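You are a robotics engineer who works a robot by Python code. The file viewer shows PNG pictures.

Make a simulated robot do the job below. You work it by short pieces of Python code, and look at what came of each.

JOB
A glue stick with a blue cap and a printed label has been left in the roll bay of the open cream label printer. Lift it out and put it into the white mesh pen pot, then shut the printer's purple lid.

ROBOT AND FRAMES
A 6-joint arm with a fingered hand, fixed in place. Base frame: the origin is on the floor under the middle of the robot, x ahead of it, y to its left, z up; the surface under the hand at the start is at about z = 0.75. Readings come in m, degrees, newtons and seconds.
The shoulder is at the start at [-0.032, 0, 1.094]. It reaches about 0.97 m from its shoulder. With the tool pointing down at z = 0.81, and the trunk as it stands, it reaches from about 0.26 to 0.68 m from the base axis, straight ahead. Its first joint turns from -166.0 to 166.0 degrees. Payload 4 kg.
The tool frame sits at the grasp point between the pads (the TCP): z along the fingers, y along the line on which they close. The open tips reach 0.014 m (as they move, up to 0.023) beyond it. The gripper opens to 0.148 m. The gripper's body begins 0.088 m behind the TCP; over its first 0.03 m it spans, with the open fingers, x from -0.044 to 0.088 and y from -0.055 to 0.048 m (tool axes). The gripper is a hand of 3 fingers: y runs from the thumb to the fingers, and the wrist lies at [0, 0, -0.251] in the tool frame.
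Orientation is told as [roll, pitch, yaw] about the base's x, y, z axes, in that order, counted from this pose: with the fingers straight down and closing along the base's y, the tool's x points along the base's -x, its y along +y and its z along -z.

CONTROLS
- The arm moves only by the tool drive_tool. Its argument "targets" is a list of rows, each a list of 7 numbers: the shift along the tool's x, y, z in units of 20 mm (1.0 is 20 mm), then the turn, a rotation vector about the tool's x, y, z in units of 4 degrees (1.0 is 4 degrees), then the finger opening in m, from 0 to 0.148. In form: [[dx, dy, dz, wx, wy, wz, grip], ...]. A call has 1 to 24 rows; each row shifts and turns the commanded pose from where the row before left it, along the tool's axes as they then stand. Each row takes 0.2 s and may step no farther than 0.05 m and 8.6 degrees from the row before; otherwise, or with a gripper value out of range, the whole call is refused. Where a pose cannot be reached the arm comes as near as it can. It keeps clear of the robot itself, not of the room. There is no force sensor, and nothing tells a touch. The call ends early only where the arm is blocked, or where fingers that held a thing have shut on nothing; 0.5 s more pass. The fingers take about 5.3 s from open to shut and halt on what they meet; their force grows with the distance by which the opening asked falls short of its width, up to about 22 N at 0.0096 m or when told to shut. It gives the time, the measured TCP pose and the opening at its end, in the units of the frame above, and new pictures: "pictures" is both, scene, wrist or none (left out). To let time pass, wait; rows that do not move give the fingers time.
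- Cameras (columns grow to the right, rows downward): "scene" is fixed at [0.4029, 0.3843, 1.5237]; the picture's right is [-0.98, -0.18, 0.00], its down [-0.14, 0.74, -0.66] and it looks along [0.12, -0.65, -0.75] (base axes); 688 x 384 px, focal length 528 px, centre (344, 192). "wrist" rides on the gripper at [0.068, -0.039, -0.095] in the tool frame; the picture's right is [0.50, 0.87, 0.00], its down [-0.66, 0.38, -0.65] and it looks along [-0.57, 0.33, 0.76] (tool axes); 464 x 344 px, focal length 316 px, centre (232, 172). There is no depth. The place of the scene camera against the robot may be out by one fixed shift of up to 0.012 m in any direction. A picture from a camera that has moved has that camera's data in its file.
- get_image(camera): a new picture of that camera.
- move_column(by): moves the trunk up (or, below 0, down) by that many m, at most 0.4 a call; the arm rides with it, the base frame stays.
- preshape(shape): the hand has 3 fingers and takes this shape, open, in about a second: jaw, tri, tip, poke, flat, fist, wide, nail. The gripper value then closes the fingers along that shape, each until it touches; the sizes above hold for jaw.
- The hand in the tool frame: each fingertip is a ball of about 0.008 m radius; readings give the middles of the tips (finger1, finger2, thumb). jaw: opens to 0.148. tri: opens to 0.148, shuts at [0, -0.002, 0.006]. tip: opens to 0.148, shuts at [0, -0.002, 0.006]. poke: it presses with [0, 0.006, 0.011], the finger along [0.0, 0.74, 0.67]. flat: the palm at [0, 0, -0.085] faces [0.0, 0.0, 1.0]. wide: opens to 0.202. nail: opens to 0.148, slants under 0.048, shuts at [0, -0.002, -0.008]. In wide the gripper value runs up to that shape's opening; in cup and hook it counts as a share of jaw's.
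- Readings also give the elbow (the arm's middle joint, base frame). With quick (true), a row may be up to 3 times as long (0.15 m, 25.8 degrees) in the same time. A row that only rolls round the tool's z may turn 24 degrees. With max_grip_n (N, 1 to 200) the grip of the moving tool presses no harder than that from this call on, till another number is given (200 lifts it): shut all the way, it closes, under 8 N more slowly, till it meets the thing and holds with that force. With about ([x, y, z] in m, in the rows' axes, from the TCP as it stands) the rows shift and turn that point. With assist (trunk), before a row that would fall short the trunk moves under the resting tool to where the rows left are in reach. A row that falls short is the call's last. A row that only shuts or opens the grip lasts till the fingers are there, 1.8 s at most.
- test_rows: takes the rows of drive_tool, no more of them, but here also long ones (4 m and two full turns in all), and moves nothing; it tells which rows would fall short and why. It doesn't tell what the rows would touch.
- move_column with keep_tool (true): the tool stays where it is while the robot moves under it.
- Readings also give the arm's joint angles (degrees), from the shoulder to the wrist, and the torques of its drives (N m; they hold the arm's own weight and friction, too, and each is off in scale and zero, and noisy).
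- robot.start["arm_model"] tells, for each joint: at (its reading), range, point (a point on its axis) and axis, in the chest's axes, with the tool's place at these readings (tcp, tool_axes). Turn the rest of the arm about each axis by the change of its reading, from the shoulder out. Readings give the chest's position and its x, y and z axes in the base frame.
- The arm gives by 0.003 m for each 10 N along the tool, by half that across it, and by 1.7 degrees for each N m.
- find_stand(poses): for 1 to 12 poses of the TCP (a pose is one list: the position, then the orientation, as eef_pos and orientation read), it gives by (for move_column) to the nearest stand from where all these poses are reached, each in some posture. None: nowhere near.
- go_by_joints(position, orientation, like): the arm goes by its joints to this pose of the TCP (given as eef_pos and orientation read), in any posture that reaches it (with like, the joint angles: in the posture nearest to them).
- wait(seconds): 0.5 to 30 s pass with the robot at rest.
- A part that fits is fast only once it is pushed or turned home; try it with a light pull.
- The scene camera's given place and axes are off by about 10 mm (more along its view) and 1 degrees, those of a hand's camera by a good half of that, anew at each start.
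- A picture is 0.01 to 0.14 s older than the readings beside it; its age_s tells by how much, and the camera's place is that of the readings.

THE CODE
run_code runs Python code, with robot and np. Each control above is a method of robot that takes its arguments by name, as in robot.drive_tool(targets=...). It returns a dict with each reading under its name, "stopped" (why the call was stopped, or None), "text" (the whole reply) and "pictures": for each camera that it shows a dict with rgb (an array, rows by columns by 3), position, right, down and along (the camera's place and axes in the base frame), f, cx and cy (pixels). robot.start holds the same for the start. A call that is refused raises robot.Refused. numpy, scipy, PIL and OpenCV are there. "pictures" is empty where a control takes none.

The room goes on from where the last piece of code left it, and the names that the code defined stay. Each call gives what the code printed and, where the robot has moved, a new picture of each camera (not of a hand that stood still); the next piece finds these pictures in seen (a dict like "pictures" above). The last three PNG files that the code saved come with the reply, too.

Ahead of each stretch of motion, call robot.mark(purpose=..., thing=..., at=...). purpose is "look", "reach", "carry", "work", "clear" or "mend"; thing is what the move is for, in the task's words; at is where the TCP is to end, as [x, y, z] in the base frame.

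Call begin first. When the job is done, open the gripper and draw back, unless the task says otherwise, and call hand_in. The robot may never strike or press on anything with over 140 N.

Request:
begin()

```text
The code runs in /workdir/runs/start0.
time: 0.0
eef_pos: [0.4209, -0.0719, 1.1553]
orientation: [-0.1, 0.0, 0.2]
grip_width: 0.1477
shape: jaw
fingertips: [[0.0713, 0.0409, 0.0054], [-0.0712, 0.0406, 0.0065], [-0.0005, -0.0821, 0.0068]]
joint angles: [10.3, 3.0, 0.0, 92.0, 1.7, 76.0, -100.5]
joint torques: [0.75, -10.32, 0.23, -6.78, -0.02, 0.09, 0.03]
elbow: [0.0837, -0.009, 1.4532]
trunk travel left (down, up): [-0.246, 0.071]
chest position: [-0.0596, 0.0011, 1.0986]
chest axes: [[0.9876, -0.0002, -0.1568], [0.0002, 1.0, 0.0], [0.1568, 0.0, 0.9876]]
at 0 s; pictures: scene, wrist
```

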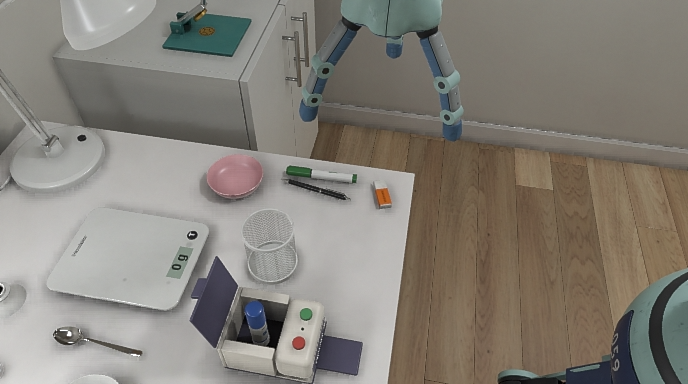

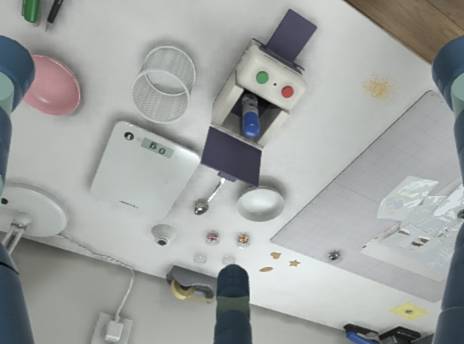

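```python
from PIL import Image
import cv2
print(robot.start.keys())
print(robot.start['arm_model'])
P0=robot.start['pictures']
for k,p in P0.items():
    print(k,{a:b for a,b in p.items() if a!='rgb'})
def crop(p,box,s,name):
    im=Image.fromarray(np.asarray(p['rgb']).astype(np.uint8)).crop(box)
    im=im.resize((im.width*s,im.height*s),Image.BICUBIC); im.save(name)
crop(P0['scene'],(170,190,380,384),5,'a.png')
crop(P0['wrist'],(120,0,330,200),5,'b.png')
```

```text
dict_keys(['stopped', 'text', 'time', 'eef_pos', 'orientation', 'grip_width', 'shape', 'fingertips', 'joint angles', 'joint torques', 'elbow', 'trunk travel left (down, up)', 'chest position', 'chest axes', 'pictures', 'arm_model'])
{'at': [10.27, 3.03, 0.0, 92.04, 1.65, 76.04, -100.54], 'range': [[-164.0, 164.0], [-84.0, 118.0], [0.0, 0.0], [2.0, 147.0], [-164.0, 164.0], [-115.0, 115.0], [-172.0, 172.0]], 'point': [[0.03, 0.0, -0.1675], [0.03, 0.0, 0.0], [0.0358, -0.0011, 0.1122], [0.0868, -0.0103, 0.3719], [0.1985, -0.0305, 0.4], [0.4288, -0.0723, 0.3792], [0.4398, -0.0723, 0.3101]], 'axis': [[0.0, 0.0, -1.0], [0.1784, 0.984, 0.0], [0.0, 0.0, 0.0], [0.1784, 0.984, 0.0], [0.9801, -0.1777, -0.0884], [0.1808, 0.9831, 0.0287], [0.1571, 0.0, -0.9876]], 'slides': [False, False, False, False, False, False, False], 'tcp': [0.4682, -0.0723, 0.1316], 'tool_axes': [[-0.9876, 0.0002, -0.1571], [0.0002, 1.0, 0.0], [0.1571, 0.0, -0.9876]]}
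scene {'position': array([0.4029, 0.3843, 1.5237]), 'right': array([-0.9835, -0.1809,  0.    ]), 'down': array([-0.136 ,  0.7394, -0.6594]), 'along': array([ 0.1193, -0.6485, -0.7518]), 'f': 527.5, 'cx': 344.0, 'cy': 192.0, 'age_s': 0.091}
wrist {'position': array([ 0.3553, -0.1118,  1.2513]), 'right': array([-5.002e-01,  8.659e-01, -4.000e-04]), 'down': array([0.6548, 0.3785, 0.6541]), 'along': array([ 0.5666,  0.327 , -0.7564]), 'f': 316.1, 'cx': 232.0, 'cy': 172.0, 'age_s': 0.063}
at 0 s; pictures: a.png, b.png
```

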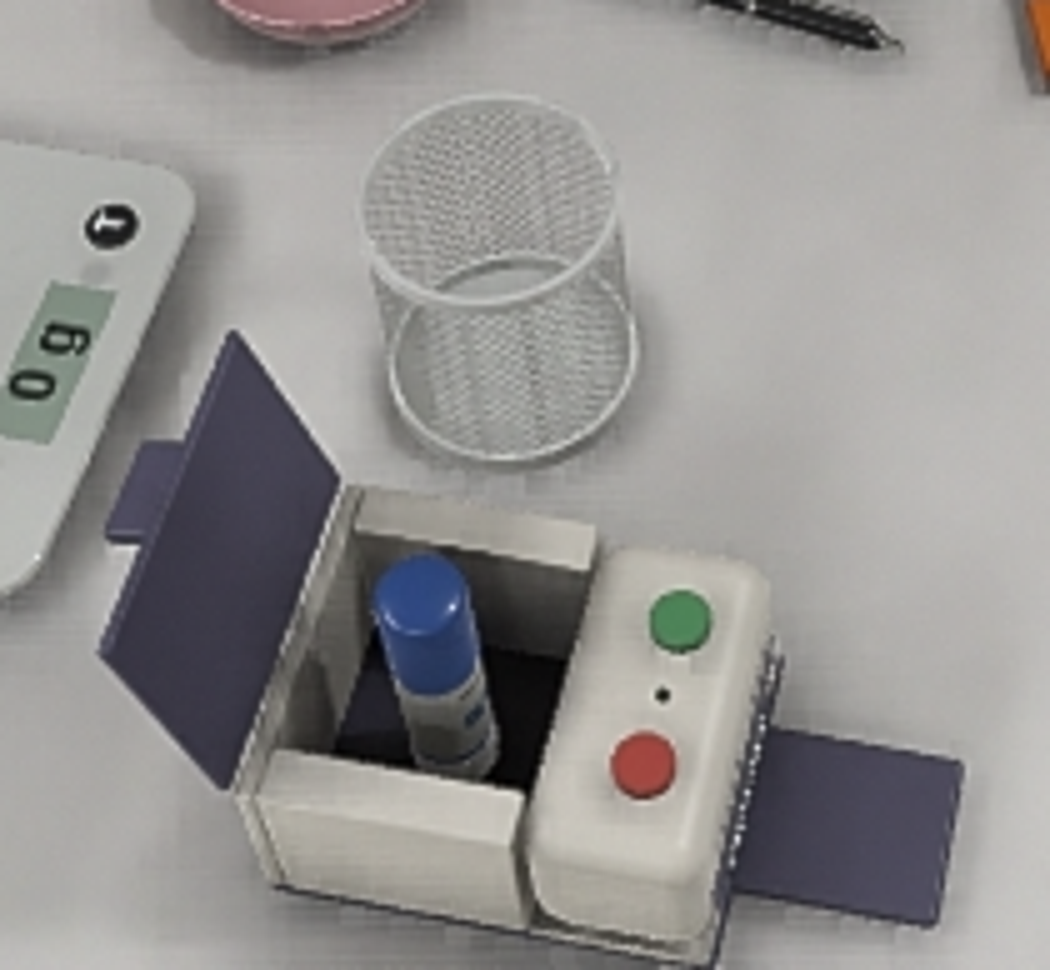

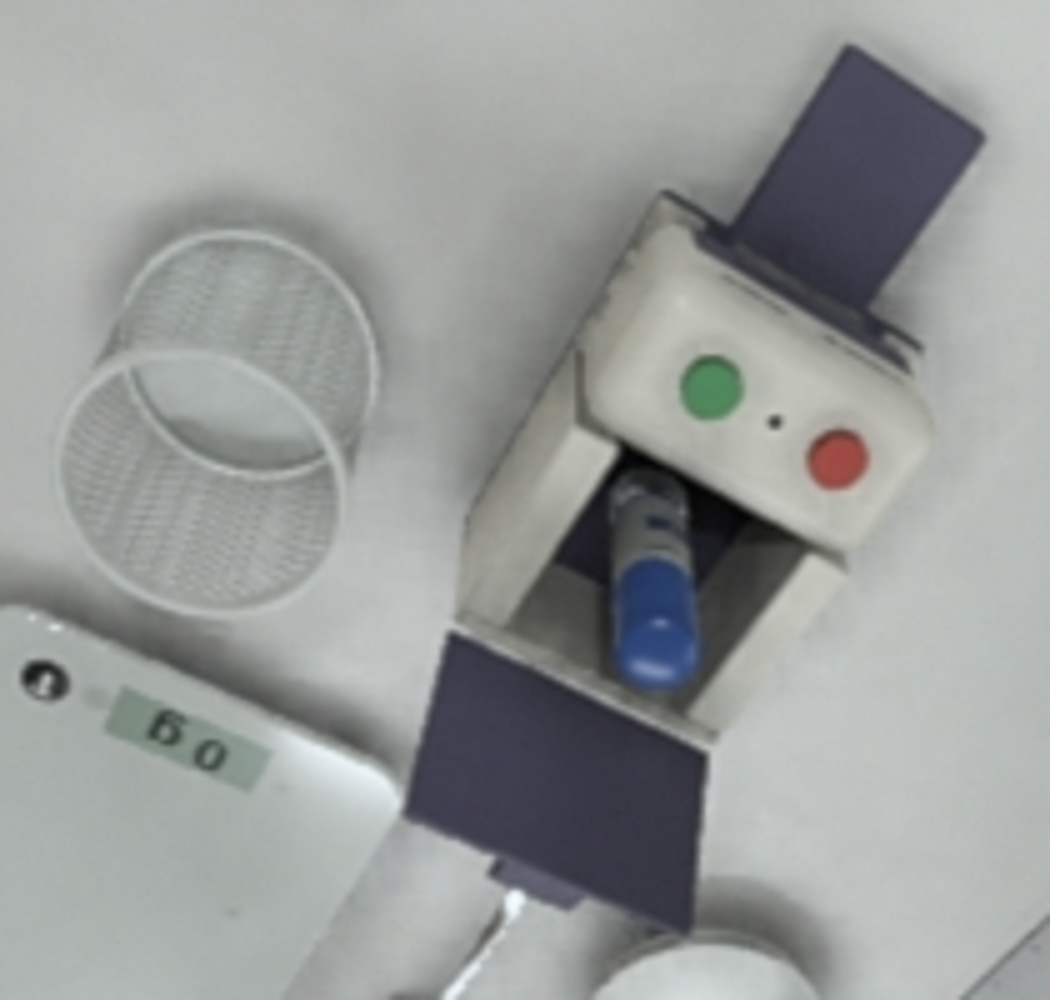

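```python
def ray(p,u,v):
    d=np.array(p['along'])+np.array(p['right'])*(u-p['cx'])/p['f']+np.array(p['down'])*(v-p['cy'])/p['f']
    return np.array(p['position']),d/np.linalg.norm(d)
def tri(rays):
    A=np.zeros((3,3));b=np.zeros(3)
    for o,d in rays:
        M=np.eye(3)-np.outer(d,d);A+=M;b+=M@o
    x=np.linalg.solve(A,b)
    return x,[np.linalg.norm(np.cross(x-o,d)) for o,d in rays]
def proj(p,X):
    d=np.array(X)-p['position'];z=d@p['along']
    return np.array([p['cx']+p['f']*(d@p['right'])/z,p['cy']+p['f']*(d@p['down'])/z])
def onz(p,u,v,z):
    o,d=ray(p,u,v);return o+d*(z-o[2])/d[2]
np.set_printoptions(precision=4,suppress=True)
pts={'green':((680,620),(712,387)),'red':((644,764),(838,459)),'led':((662,695),(775,422)),
'captop':((421,590),(657,655)),
'lidtipR':((233,331),(405,815)),'lidtipL':((101,654),(692,934)),
'lidhR':((340,480),(450,632)),'lidhL':((225,792),(708,757)),
'trayR':((964,763),(849,44)),'trayL':((937,926),(986,136)),
'tabR':((145,442),(490,875)),'tabL':((106,540),(575,908)),
'potrim':((489,199),(201,484)),'potbase':((513,360),(250,354)),
'wallR_front_in':((590,568),(618,443)),'wallR_front_out':((596,525),(578,424)),
'wallL_front_in':((523,793),(812,555)),'wallL_front_out':((514,843),(848,572)),
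}
T0={}
for k,(a,b) in pts.items():
    x,e=tri([ray(P0['scene'],170+a[0]/5,190+a[1]/5),ray(P0['wrist'],120+b[0]/5,b[1]/5)])
    T0[k]=x;print(k,x,np.round(e,4))
```

```text
green [0.5158 0.0234 0.8137] [0.0118 0.0118]
red [0.5157 0.0692 0.8134] [0.0117 0.0117]
led [0.5161 0.0466 0.8114] [0.0116 0.0116]
captop [0.5849 0.0461 0.8471] [0.0118 0.0118]
lidtipR [ 0.6526 -0.004   0.8839] [0.0119 0.0119]
lidtipL [0.6517 0.0993 0.8835] [0.0124 0.0124]
lidhR [ 0.6313 -0.0038  0.8103] [0.0118 0.0118]
lidhL [0.6318 0.0992 0.8101] [0.0116 0.0116]
trayR [0.4293 0.0203 0.7493] [0.0111 0.0111]
trayL [0.4292 0.0721 0.7474] [0.011 0.011]
tabR [0.6666 0.0325 0.8774] [0.0122 0.0122]
tabL [0.666  0.0637 0.8767] [0.0123 0.0123]
potrim [ 0.6068 -0.0968  0.8377] [0.0123 0.0123]
potbase [ 0.6071 -0.0961  0.7465] [0.013 0.013]
wallR_front_in [0.5469 0.0099 0.8092] [0.0123 0.0123]
wallR_front_out [ 0.548 -0.004  0.81 ] [0.0129 0.0129]
wallL_front_in [0.5479 0.0832 0.8104] [0.0119 0.0119]
wallL_front_out [0.5471 0.0973 0.8094] [0.0114 0.0114]
at 0 s; pictures: none, as the robot has not moved
```

```python
from scipy.spatial.transform import Rotation as Rot
R0=np.diag([-1.,1,-1])
def Rof(o): return Rot.from_euler('xyz',o,degrees=True).as_matrix()@R0
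def oof(R): return Rot.from_matrix(R@R0.T).as_euler('xyz',degrees=True)
def tips(r): 
    R=Rof(r['orientation']);return [np.array(r['eef_pos'])+R@np.array(t) for t in r['fingertips']]
def show(p,box,s,name,pts=(),rad=None,lines=()):
    im=Image.fromarray(np.asarray(p['rgb']).astype(np.uint8)).crop(box)
    im=np.array(im.resize((im.width*s,im.height*s),Image.BICUBIC))
    for X in pts:
        q=(proj(p,X)-box[:2])*s
        z=(np.array(X)-p['position'])@p['along']
        cv2.circle(im,(int(q[0]),int(q[1])),2,(255,0,0),-1)
        if rad: cv2.circle(im,(int(q[0]),int(q[1])),int(rad*p['f']/z*s),(255,255,0),1)
    for L in lines:
        q=np.array([(proj(p,X)-box[:2])*s for X in L]).astype(np.int32)
        cv2.polylines(im,[q],False,(255,60,0),1)
    Image.fromarray(im).save(name)
S=robot.start
print(tips(S))
show(P0['scene'],(280,0,490,160),5,'a.png',tips(S),0.008)
show(P0['wrist'],(0,0,464,344),3,'b.png',tips(S),0.008)
show(P0['scene'],(0,0,688,384),2,'c.png')
```

```text
[array([ 0.3495, -0.0313,  1.1498]), array([ 0.492 , -0.0311,  1.1487]), array([ 0.4217, -0.154 ,  1.1486])]
at 0 s; pictures: a.png, b.png, c.png
```

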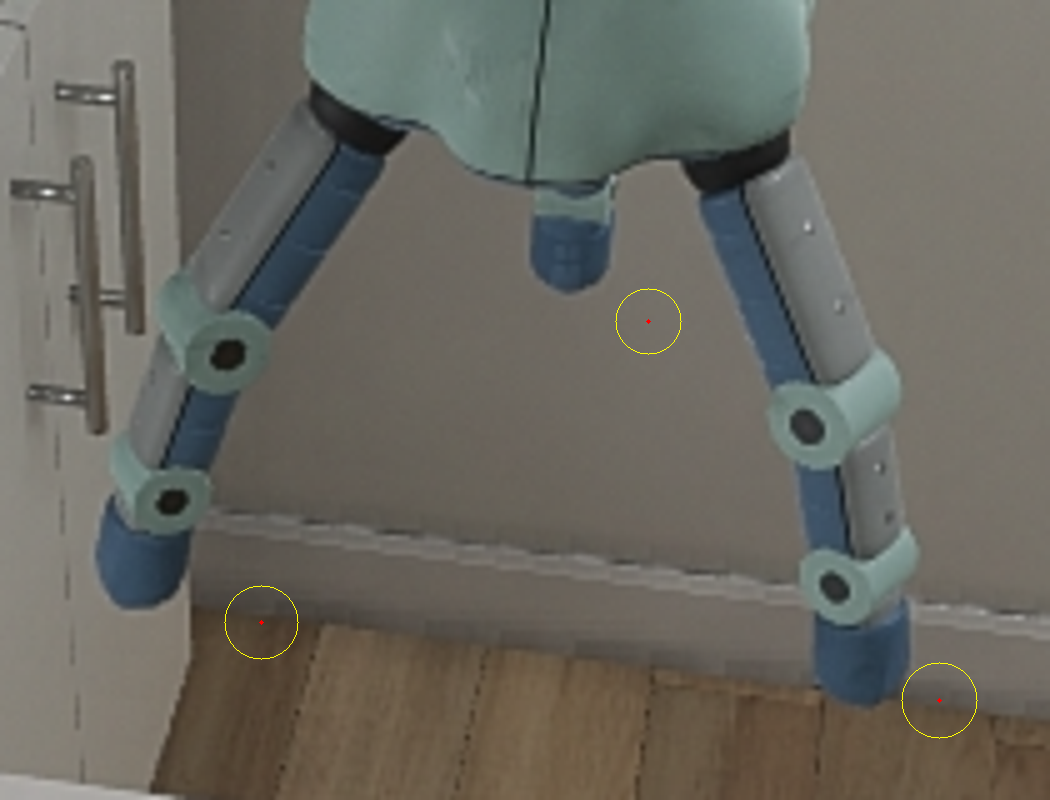

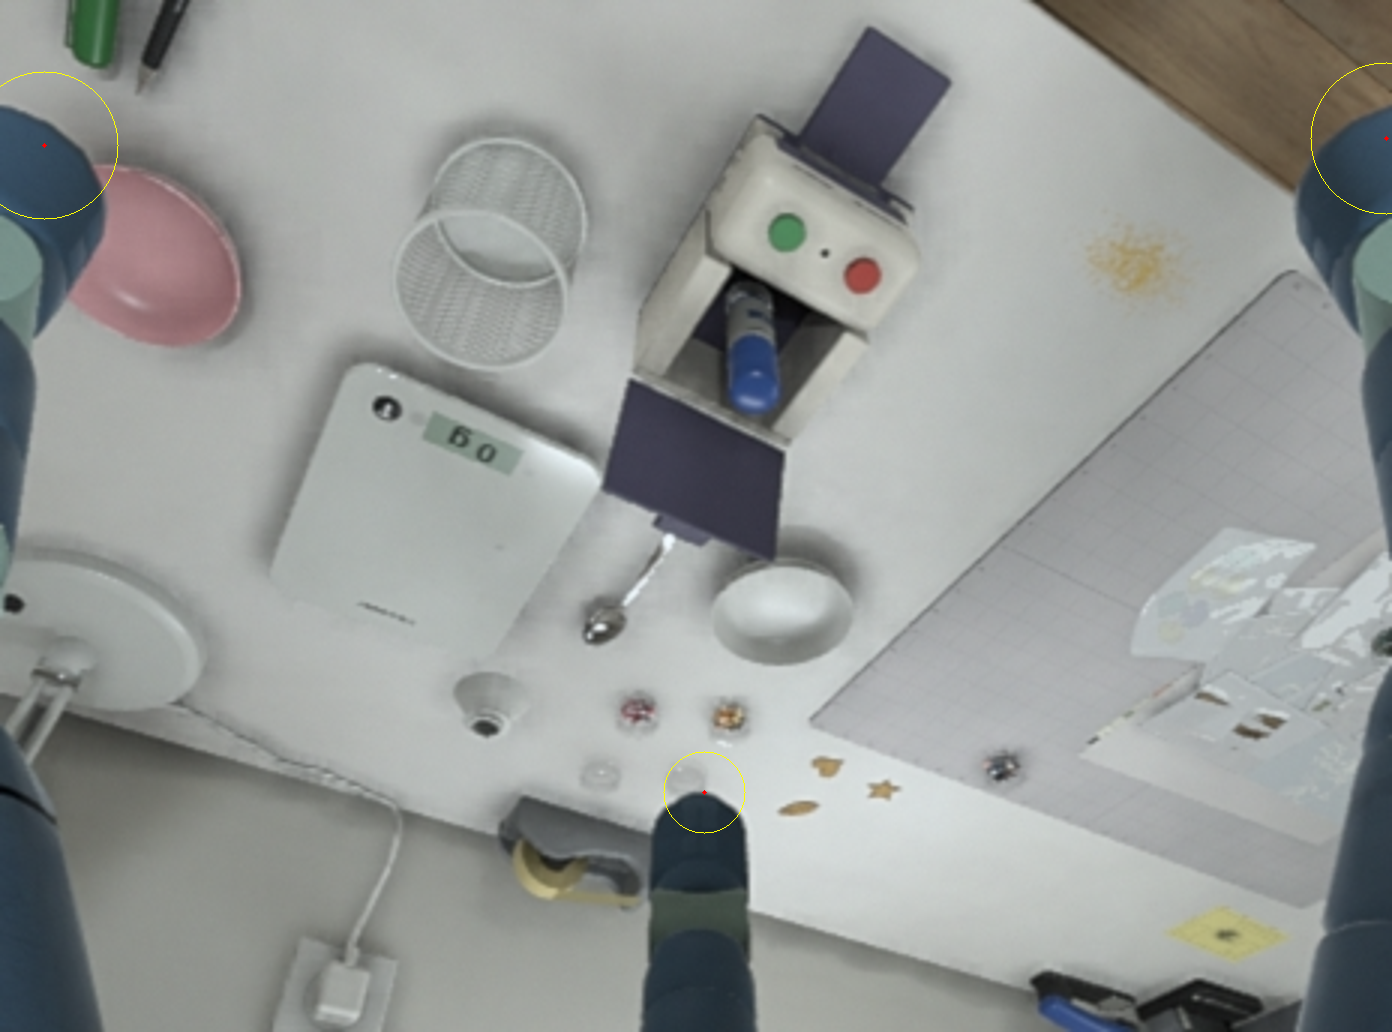

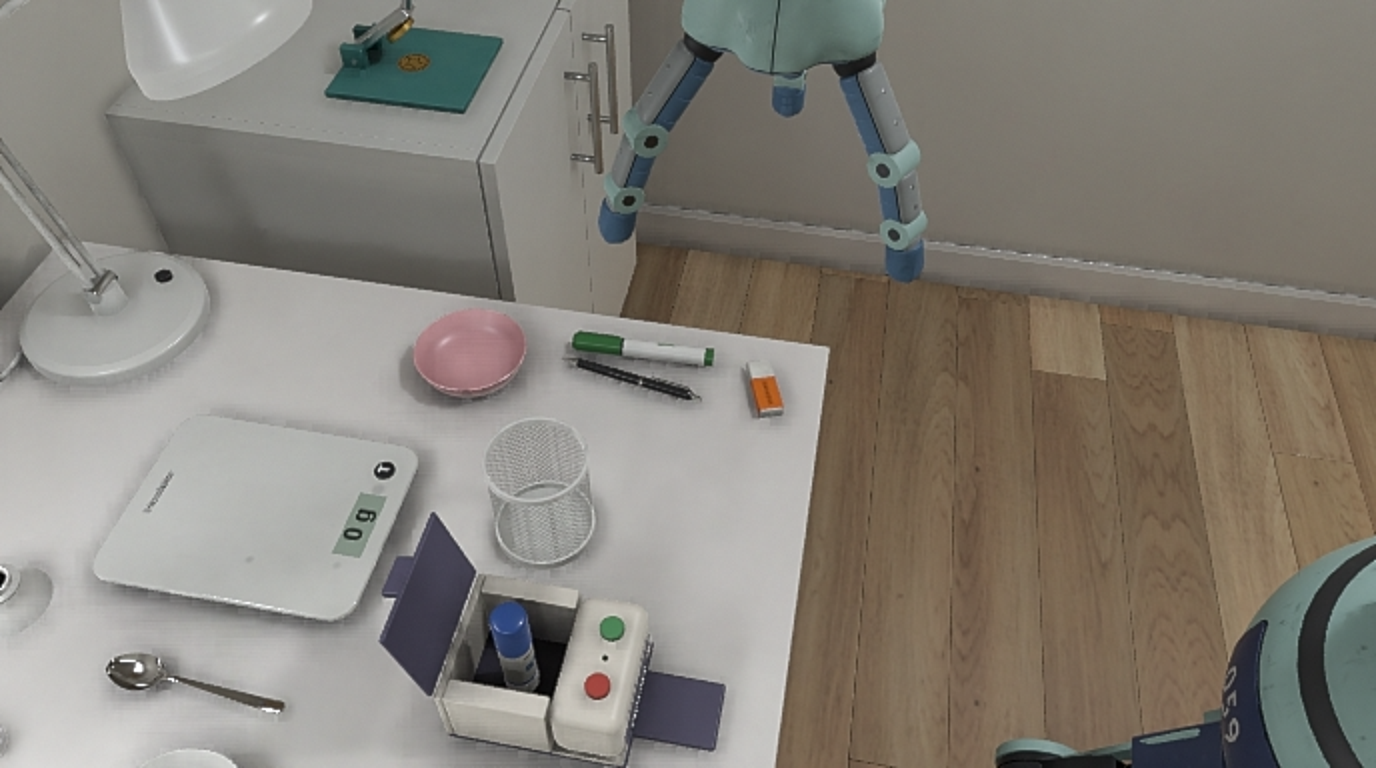

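```python
show(P0['scene'],(0,0,260,220),5,'a.png')
show(P0['wrist'],(0,0,240,290),4,'b.png')
show(P0['scene'],(0,150,400,384),3,'c.png')
```

```text
at 0 s; pictures: a.png, b.png, c.png
```

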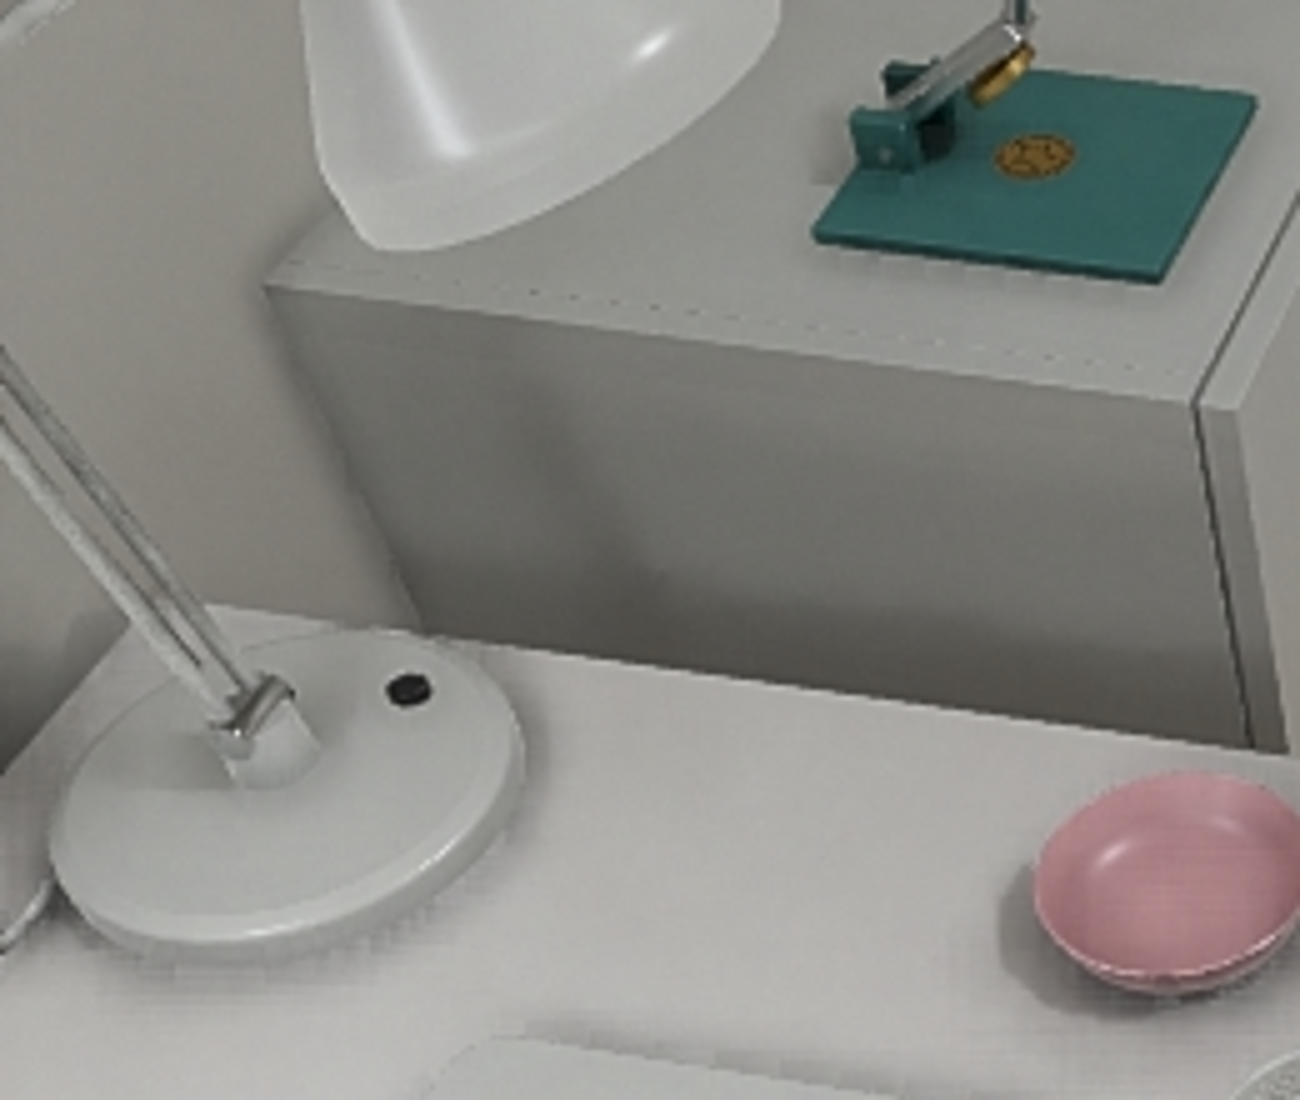

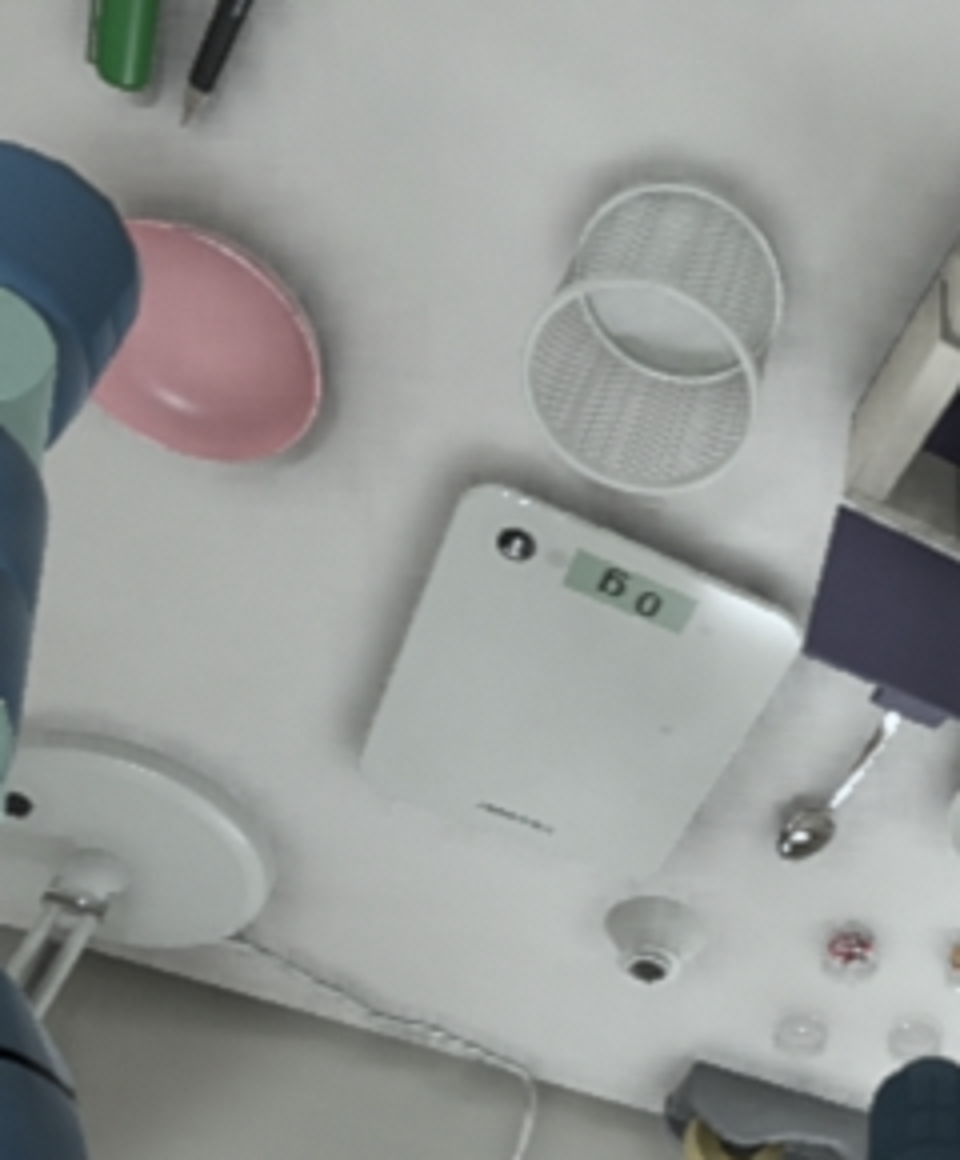

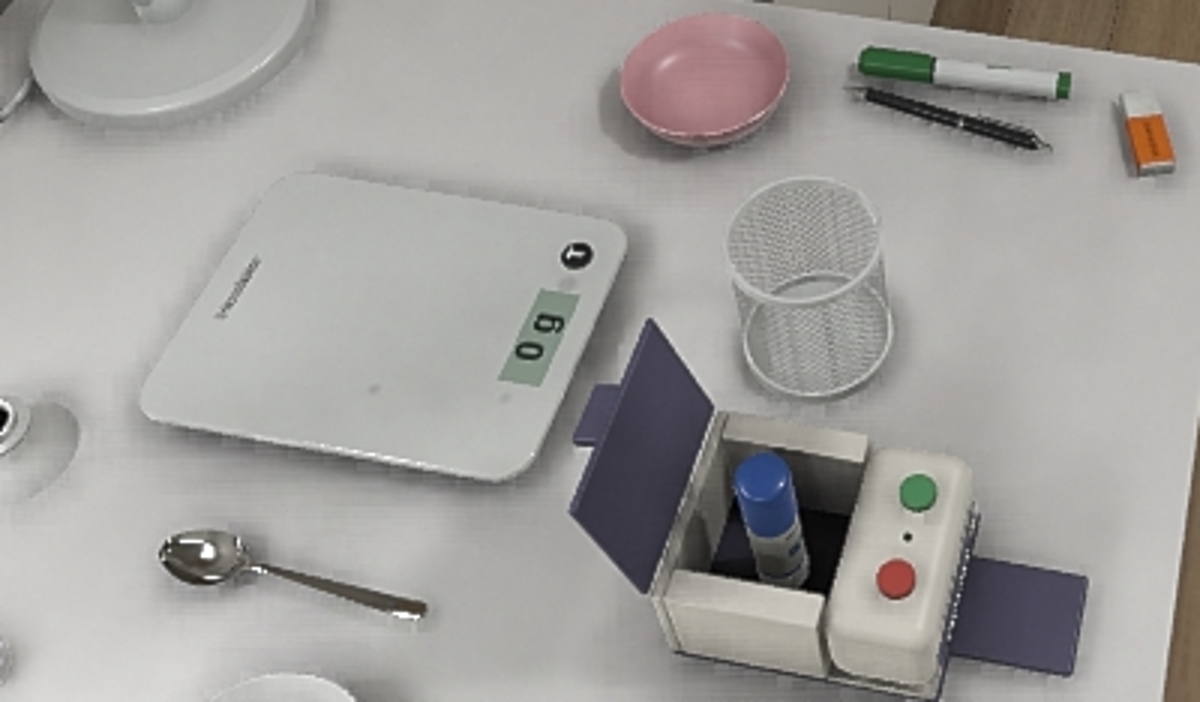

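```python
from scipy.optimize import least_squares
PIC={'s':P0['scene'],'w0':P0['wrist']}
OBS=[]  # (pic,name,u,v,sigma)
for k,(a,b) in pts.items():
    sg=0.3 if k in('green','red','led') else (1.0 if k.startswith(('wall','cap','pot','tab')) else 0.6)
    OBS+= [('s',k,170+a[0]/5,190+a[1]/5,sg),('w0',k,120+b[0]/5,b[1]/5,sg)]
ex={'tare':((576,255),(516,544)),'d1':((541,289),(577,548)),'d2':((579,294),(562,585)),'d3':((540,386),(683,634)),'d4':((499,379),(698,600)),
'spot':((374,389),(666,730)),'pentip':((845,89),(183,126)),'logo':((238,288),(515,817))}
ex['d1'],ex['d2']=((541,289),(562,585)),((579,294),(577,548))
ex['d3'],ex['d4']=((540,386),(698,600)),((499,379),(683,634))
for k,(a,b) in ex.items():
    sg=0.3 if k=='tare' else 0.7
    OBS+=[('s',k,a[0]/3,150+a[1]/3,sg),('w0',k,b[0]/4,b[1]/4,sg)]
OBS+=[('s','lampsw',409/5,689/5,0.5),('w0','lampsw',17/4,805/4,0.7)]
tp=tips(S)
KNOWN=[('s',tp[0],280+862/5,665/5,4),('s',tp[1],280+141/5,568/5,4),('s',tp[2],280+570/5,256/5,4)]
def corr(p,c):
    B=np.array([p['right'],p['down'],p['along']]).T
    B2=B@Rot.from_rotvec(c[3:6]).as_matrix()
    q=dict(p);q['position']=np.array(p['position'])+B@c[:3];q['right'],q['down'],q['along']=B2.T
    return q
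def BA(zpri={}):
    global CS,CW,X
    names=sorted({o[1] for o in OBS if sum(q[1]==o[1] for q in OBS)>1})
    x0=np.concatenate([np.zeros(12)]+[tri([ray(PIC[o[0]],o[2],o[3]) for o in OBS if o[1]==n])[0] for n in names])
    def f(x,v=False):
        C={k:corr(p,x[:6] if k[0]=='s' else x[6:12]) for k,p in PIC.items()}
        Xs=dict(zip(names,x[12:].reshape(-1,3)))
        r=[x[:3]/[.01,.01,.016],x[3:6]/np.radians(0.8),x[6:9]/[.005,.005,.007],x[9:12]/np.radians(0.5)]
        for k,n,u,v_,s in OBS:
            if n in Xs:
                e=proj(C[k],Xs[n])-[u,v_];r.append(e/s)
                if v and np.linalg.norm(e)>1.2: print('res',k,n,e)
        for k,Xk,u,v_,s in KNOWN:
            e=proj(C[k],Xk)-[u,v_];r.append(e/s)
            if v: print('known',k,e)
        for n,(z,s) in zpri.items(): r.append([(Xs[n][2]-z)/s])
        return np.concatenate(r)
    sol=least_squares(f,x0,loss='soft_l1',f_scale=2,x_scale=0.01)
    f(sol.x,True)
    cov=np.linalg.inv(sol.jac.T@sol.jac);sd=np.sqrt(np.diag(cov))
    CS,CW=sol.x[:6],sol.x[6:12];X=dict(zip(names,sol.x[12:].reshape(-1,3)))
    print('CS',CS[:3],np.degrees(CS[3:]),'CW',CW[:3],np.degrees(CW[3:]),sd[6:9])
    for n,s in zip(names,sd[12:].reshape(-1,3)): print(n,X[n],s)
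BA()
def rows_from(p0,Ra,poses):
    rows=[];p=np.array(p0,float);R=Ra
    for q,Rq,g in poses:
        d=R.T@(np.array(q)-p)/0.02;w=np.degrees(Rot.from_matrix(R.T@Rq).as_rotvec())/4
        rows.append([*map(float,d),*map(float,w),float(g)]);p=np.array(q);R=Rq
    return rows
def ease(n):
    t=np.arange(1,n+1)/n;return t*t*(3-2*t)
def bez(P,t):
    P=[np.array(p,float) for p in P]
    while len(P)>1:P=[a*(1-t)+b*t for a,b in zip(P,P[1:])]
    return P[0]
def rint(Ra,Rb,t): return Ra@Rot.from_rotvec(Rot.from_matrix(Ra.T@Rb).as_rotvec()*t).as_matrix()
print(robot.find_stand(poses=[[0.575,0.046,0.845,0,0,30],[0.575,0.046,0.97,0,0,30],[0.597,-0.097,0.97,0,0,30],[0.597,-0.097,0.84,0,0,30],[0.66,0.046,0.92,0,0,30],[0.66,0.046,0.86,0,0,30]])['text'])
```

```text
known s [-0.7293 -1.4103]
known s [4.5469 0.5428]
known s [0.6375 2.4628]
CS [0.0158 0.0029 0.016 ] [-0.5568  0.4945 -0.4955] CW [ 0.0018 -0.002  -0.002 ] [ 0.0129 -0.1748  0.1247] [0.0042 0.0041 0.0037]
captop [0.568  0.0454 0.8493] [0.0061 0.0054 0.0113]
d1 [ 0.7488 -0.086   0.7633] [0.0114 0.0066 0.0148]
d2 [ 0.7264 -0.0872  0.7621] [0.0108 0.0066 0.0148]
d3 [ 0.7255 -0.0261  0.7623] [0.0106 0.0061 0.0146]
d4 [ 0.7477 -0.0248  0.7643] [0.0112 0.0061 0.0146]
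green [0.5007 0.0236 0.8147] [0.0049 0.0052 0.0119]
lampsw [ 1.0434 -0.2982  0.7651] [0.0214 0.0122 0.0171]
led [0.5009 0.0464 0.8128] [0.0049 0.0053 0.0119]
lidhL [0.6133 0.0973 0.8134] [0.0074 0.006  0.0124]
lidhR [ 0.6128 -0.0036  0.8132] [0.0073 0.0054 0.0124]
lidtipL [0.6328 0.0969 0.8861] [0.0074 0.0058 0.0103]
lidtipR [ 0.6333 -0.004   0.8865] [0.0074 0.0052 0.0102]
logo [ 0.9185 -0.0552  0.7613] [0.0165 0.0071 0.0156]
pentip [ 0.6247 -0.2817  0.7481] [0.009  0.0106 0.0168]
potbase [ 0.5896 -0.0943  0.7481] [0.0074 0.0064 0.015 ]
potrim [ 0.5891 -0.0947  0.8397] [0.0068 0.0059 0.0119]
red [0.5005 0.0687 0.8152] [0.0049 0.0055 0.0119]
spot [ 0.8125 -0.0072  0.7628] [0.0131 0.0063 0.0149]
tabL [0.6465 0.062  0.8795] [0.0079 0.0056 0.0107]
tabR [0.647  0.0316 0.8802] [0.0079 0.0054 0.0106]
tare [ 0.738  -0.1126  0.7625] [0.011  0.0068 0.0147]
trayL [0.4153 0.0721 0.7481] [0.0043 0.0058 0.0138]
trayR [0.4154 0.0209 0.7487] [0.0043 0.0055 0.0139]
wallL_front_in [0.5319 0.0821 0.8127] [0.0056 0.0058 0.0123]
wallL_front_out [0.531  0.096  0.8119] [0.0056 0.0059 0.0123]
wallR_front_in [0.5311 0.0101 0.8105] [0.0056 0.0054 0.0124]
wallR_front_out [ 0.5322 -0.0036  0.811 ] [0.0056 0.0054 0.0124]
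by: None
at 0 s; pictures: scene, wrist
```

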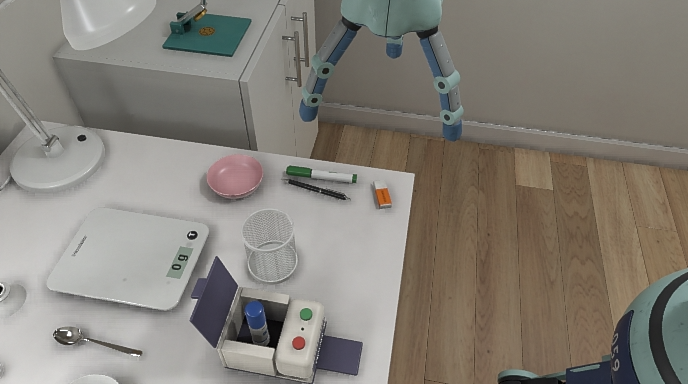

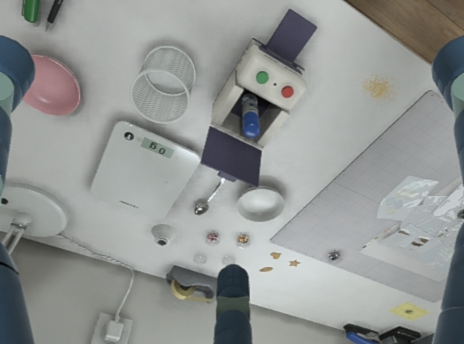

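```python
p0=np.array(S['eef_pos']);Ra=Rof(S['orientation'])
for ps in [[0.568,0.046,0.845,0,0,30],[0.568,0.046,0.97,0,0,30],[0.589,-0.095,0.97,0,0,30],[0.589,-0.095,0.84,0,0,30],[0.66,0.046,0.92,0,0,30],[0.66,0.046,0.86,0,0,30],[0.64,0.046,0.92,0,0,30],[0.62,0.046,0.92,0,0,30]]:
    r=robot.test_rows(targets=rows_from(p0,Ra,[(ps[:3],Rof(ps[3:]),0.1)]))
    print(ps,robot.find_stand(poses=[ps])['text'],'|',r['text'])
```

```text
[0.568, 0.046, 0.845, 0, 0, 30] by: 0.0 | every row is in reach
fingertips at the last pose, as now bent (base frame): [[0.488, 0.046, 0.839], [0.611, 0.116, 0.84], [0.61, -0.026, 0.839]]
[0.568, 0.046, 0.97, 0, 0, 30] by: 0.0 | every row is in reach
fingertips at the last pose, as now bent (base frame): [[0.487, 0.046, 0.964], [0.611, 0.116, 0.965], [0.61, -0.026, 0.964]]
[0.589, -0.095, 0.97, 0, 0, 30] by: 0.0 | every row is in reach
fingertips at the last pose, as now bent (base frame): [[0.508, -0.095, 0.964], [0.631, -0.025, 0.964], [0.631, -0.167, 0.964]]
[0.589, -0.095, 0.84, 0, 0, 30] by: 0.0 | every row is in reach
fingertips at the last pose, as now bent (base frame): [[0.508, -0.095, 0.834], [0.631, -0.025, 0.834], [0.631, -0.167, 0.834]]
[0.66, 0.046, 0.92, 0, 0, 30] by: None | every row is in reach
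fingertips at the last pose, as now bent (base frame): [[0.579, 0.045, 0.914], [0.703, 0.116, 0.915], [0.702, -0.026, 0.914]]
[0.66, 0.046, 0.86, 0, 0, 30] by: None | every row is in reach
fingertips at the last pose, as now bent (base frame): [[0.58, 0.046, 0.854], [0.703, 0.116, 0.855], [0.702, -0.026, 0.854]]
[0.64, 0.046, 0.92, 0, 0, 30] by: 0.0 | every row is in reach
fingertips at the last pose, as now bent (base frame): [[0.559, 0.045, 0.914], [0.683, 0.116, 0.915], [0.682, -0.026, 0.914]]
[0.62, 0.046, 0.92, 0, 0, 30] by: 0.0 | every row is in reach
fingertips at the last pose, as now bent (base frame): [[0.539, 0.046, 0.914], [0.663, 0.116, 0.915], [0.662, -0.026, 0.914]]
at 0 s; pictures: scene, wrist
```

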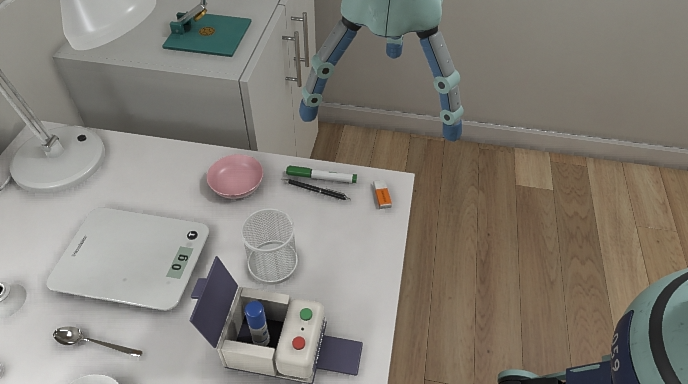

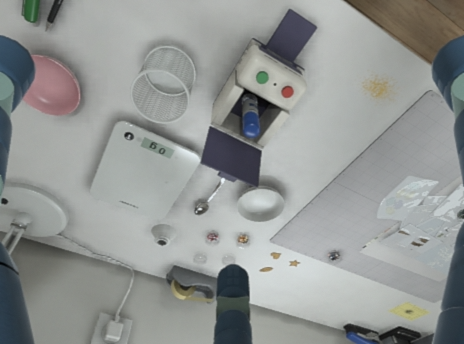

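```python
RG=Rof([0,0,30])
cur=[p0,Ra]
def go(poses,**kw):
    r=robot.drive_tool(targets=rows_from(cur[0],cur[1],poses),**kw)
    cur[0],cur[1]=np.array(poses[-1][0],float),poses[-1][1]
    print(r['text']);return r
pg=np.array([0.568,0.045,0.92])
robot.mark(purpose='reach',thing='glue stick',at=[0.568,0.045,0.845])
r1=go([(bez([p0,[0.568,0.045,1.07],pg],t),rint(Ra,RG,t),0.065) for t in ease(14)])
```

```text
time: 3.2
eef_pos: [0.5688, 0.0445, 0.9203]
orientation: [0.0, 0.1, 29.9]
grip_width: 0.0658
shape: jaw
fingertips: [[0.0342, 0.0199, 0.0055], [-0.0353, 0.0196, 0.0064], [-0.0004, -0.0393, 0.0052]]
joint angles: [-4.3, 36.6, 0.0, 77.9, -0.9, 56.6, -115.1]
joint torques: [0.38, -17.97, 0.48, -5.57, -0.02, 0.04, -0.01]
elbow: [0.265, 0.0195, 1.3285]
joints allow a turn about the tool's z of: [280.0, -50.0]
trunk travel left (down, up): [-0.246, 0.071]
chest position: [-0.0596, 0.0011, 1.0985]
chest axes: [[0.9876, 0.0, -0.1567], [0.0, 1.0, 0.0], [0.1567, 0.0, 0.9876]]
at 3 s; pictures: scene, wrist
```

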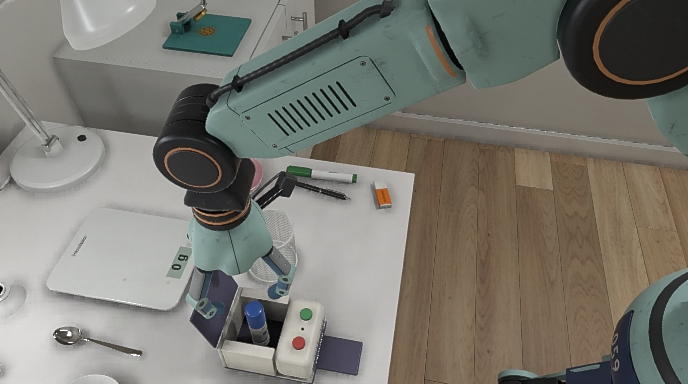

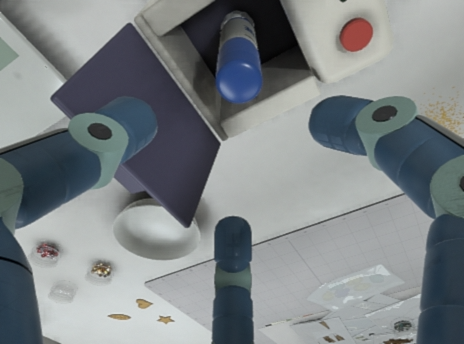

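```python
P1=dict(seen);PIC['w1']=P1['wrist']
show(corr(P1['wrist'],CW),(0,0,464,344),3,'a.png',list(X.values())+tips(r1))
show(corr(P1['wrist'],CW),(120,0,400,160),5,'b.png')
show(corr(P1['scene'],CS),(170,190,380,384),5,'c.png',tips(r1),0.008)
```

```text
at 3 s; pictures: a.png, b.png, c.png
```

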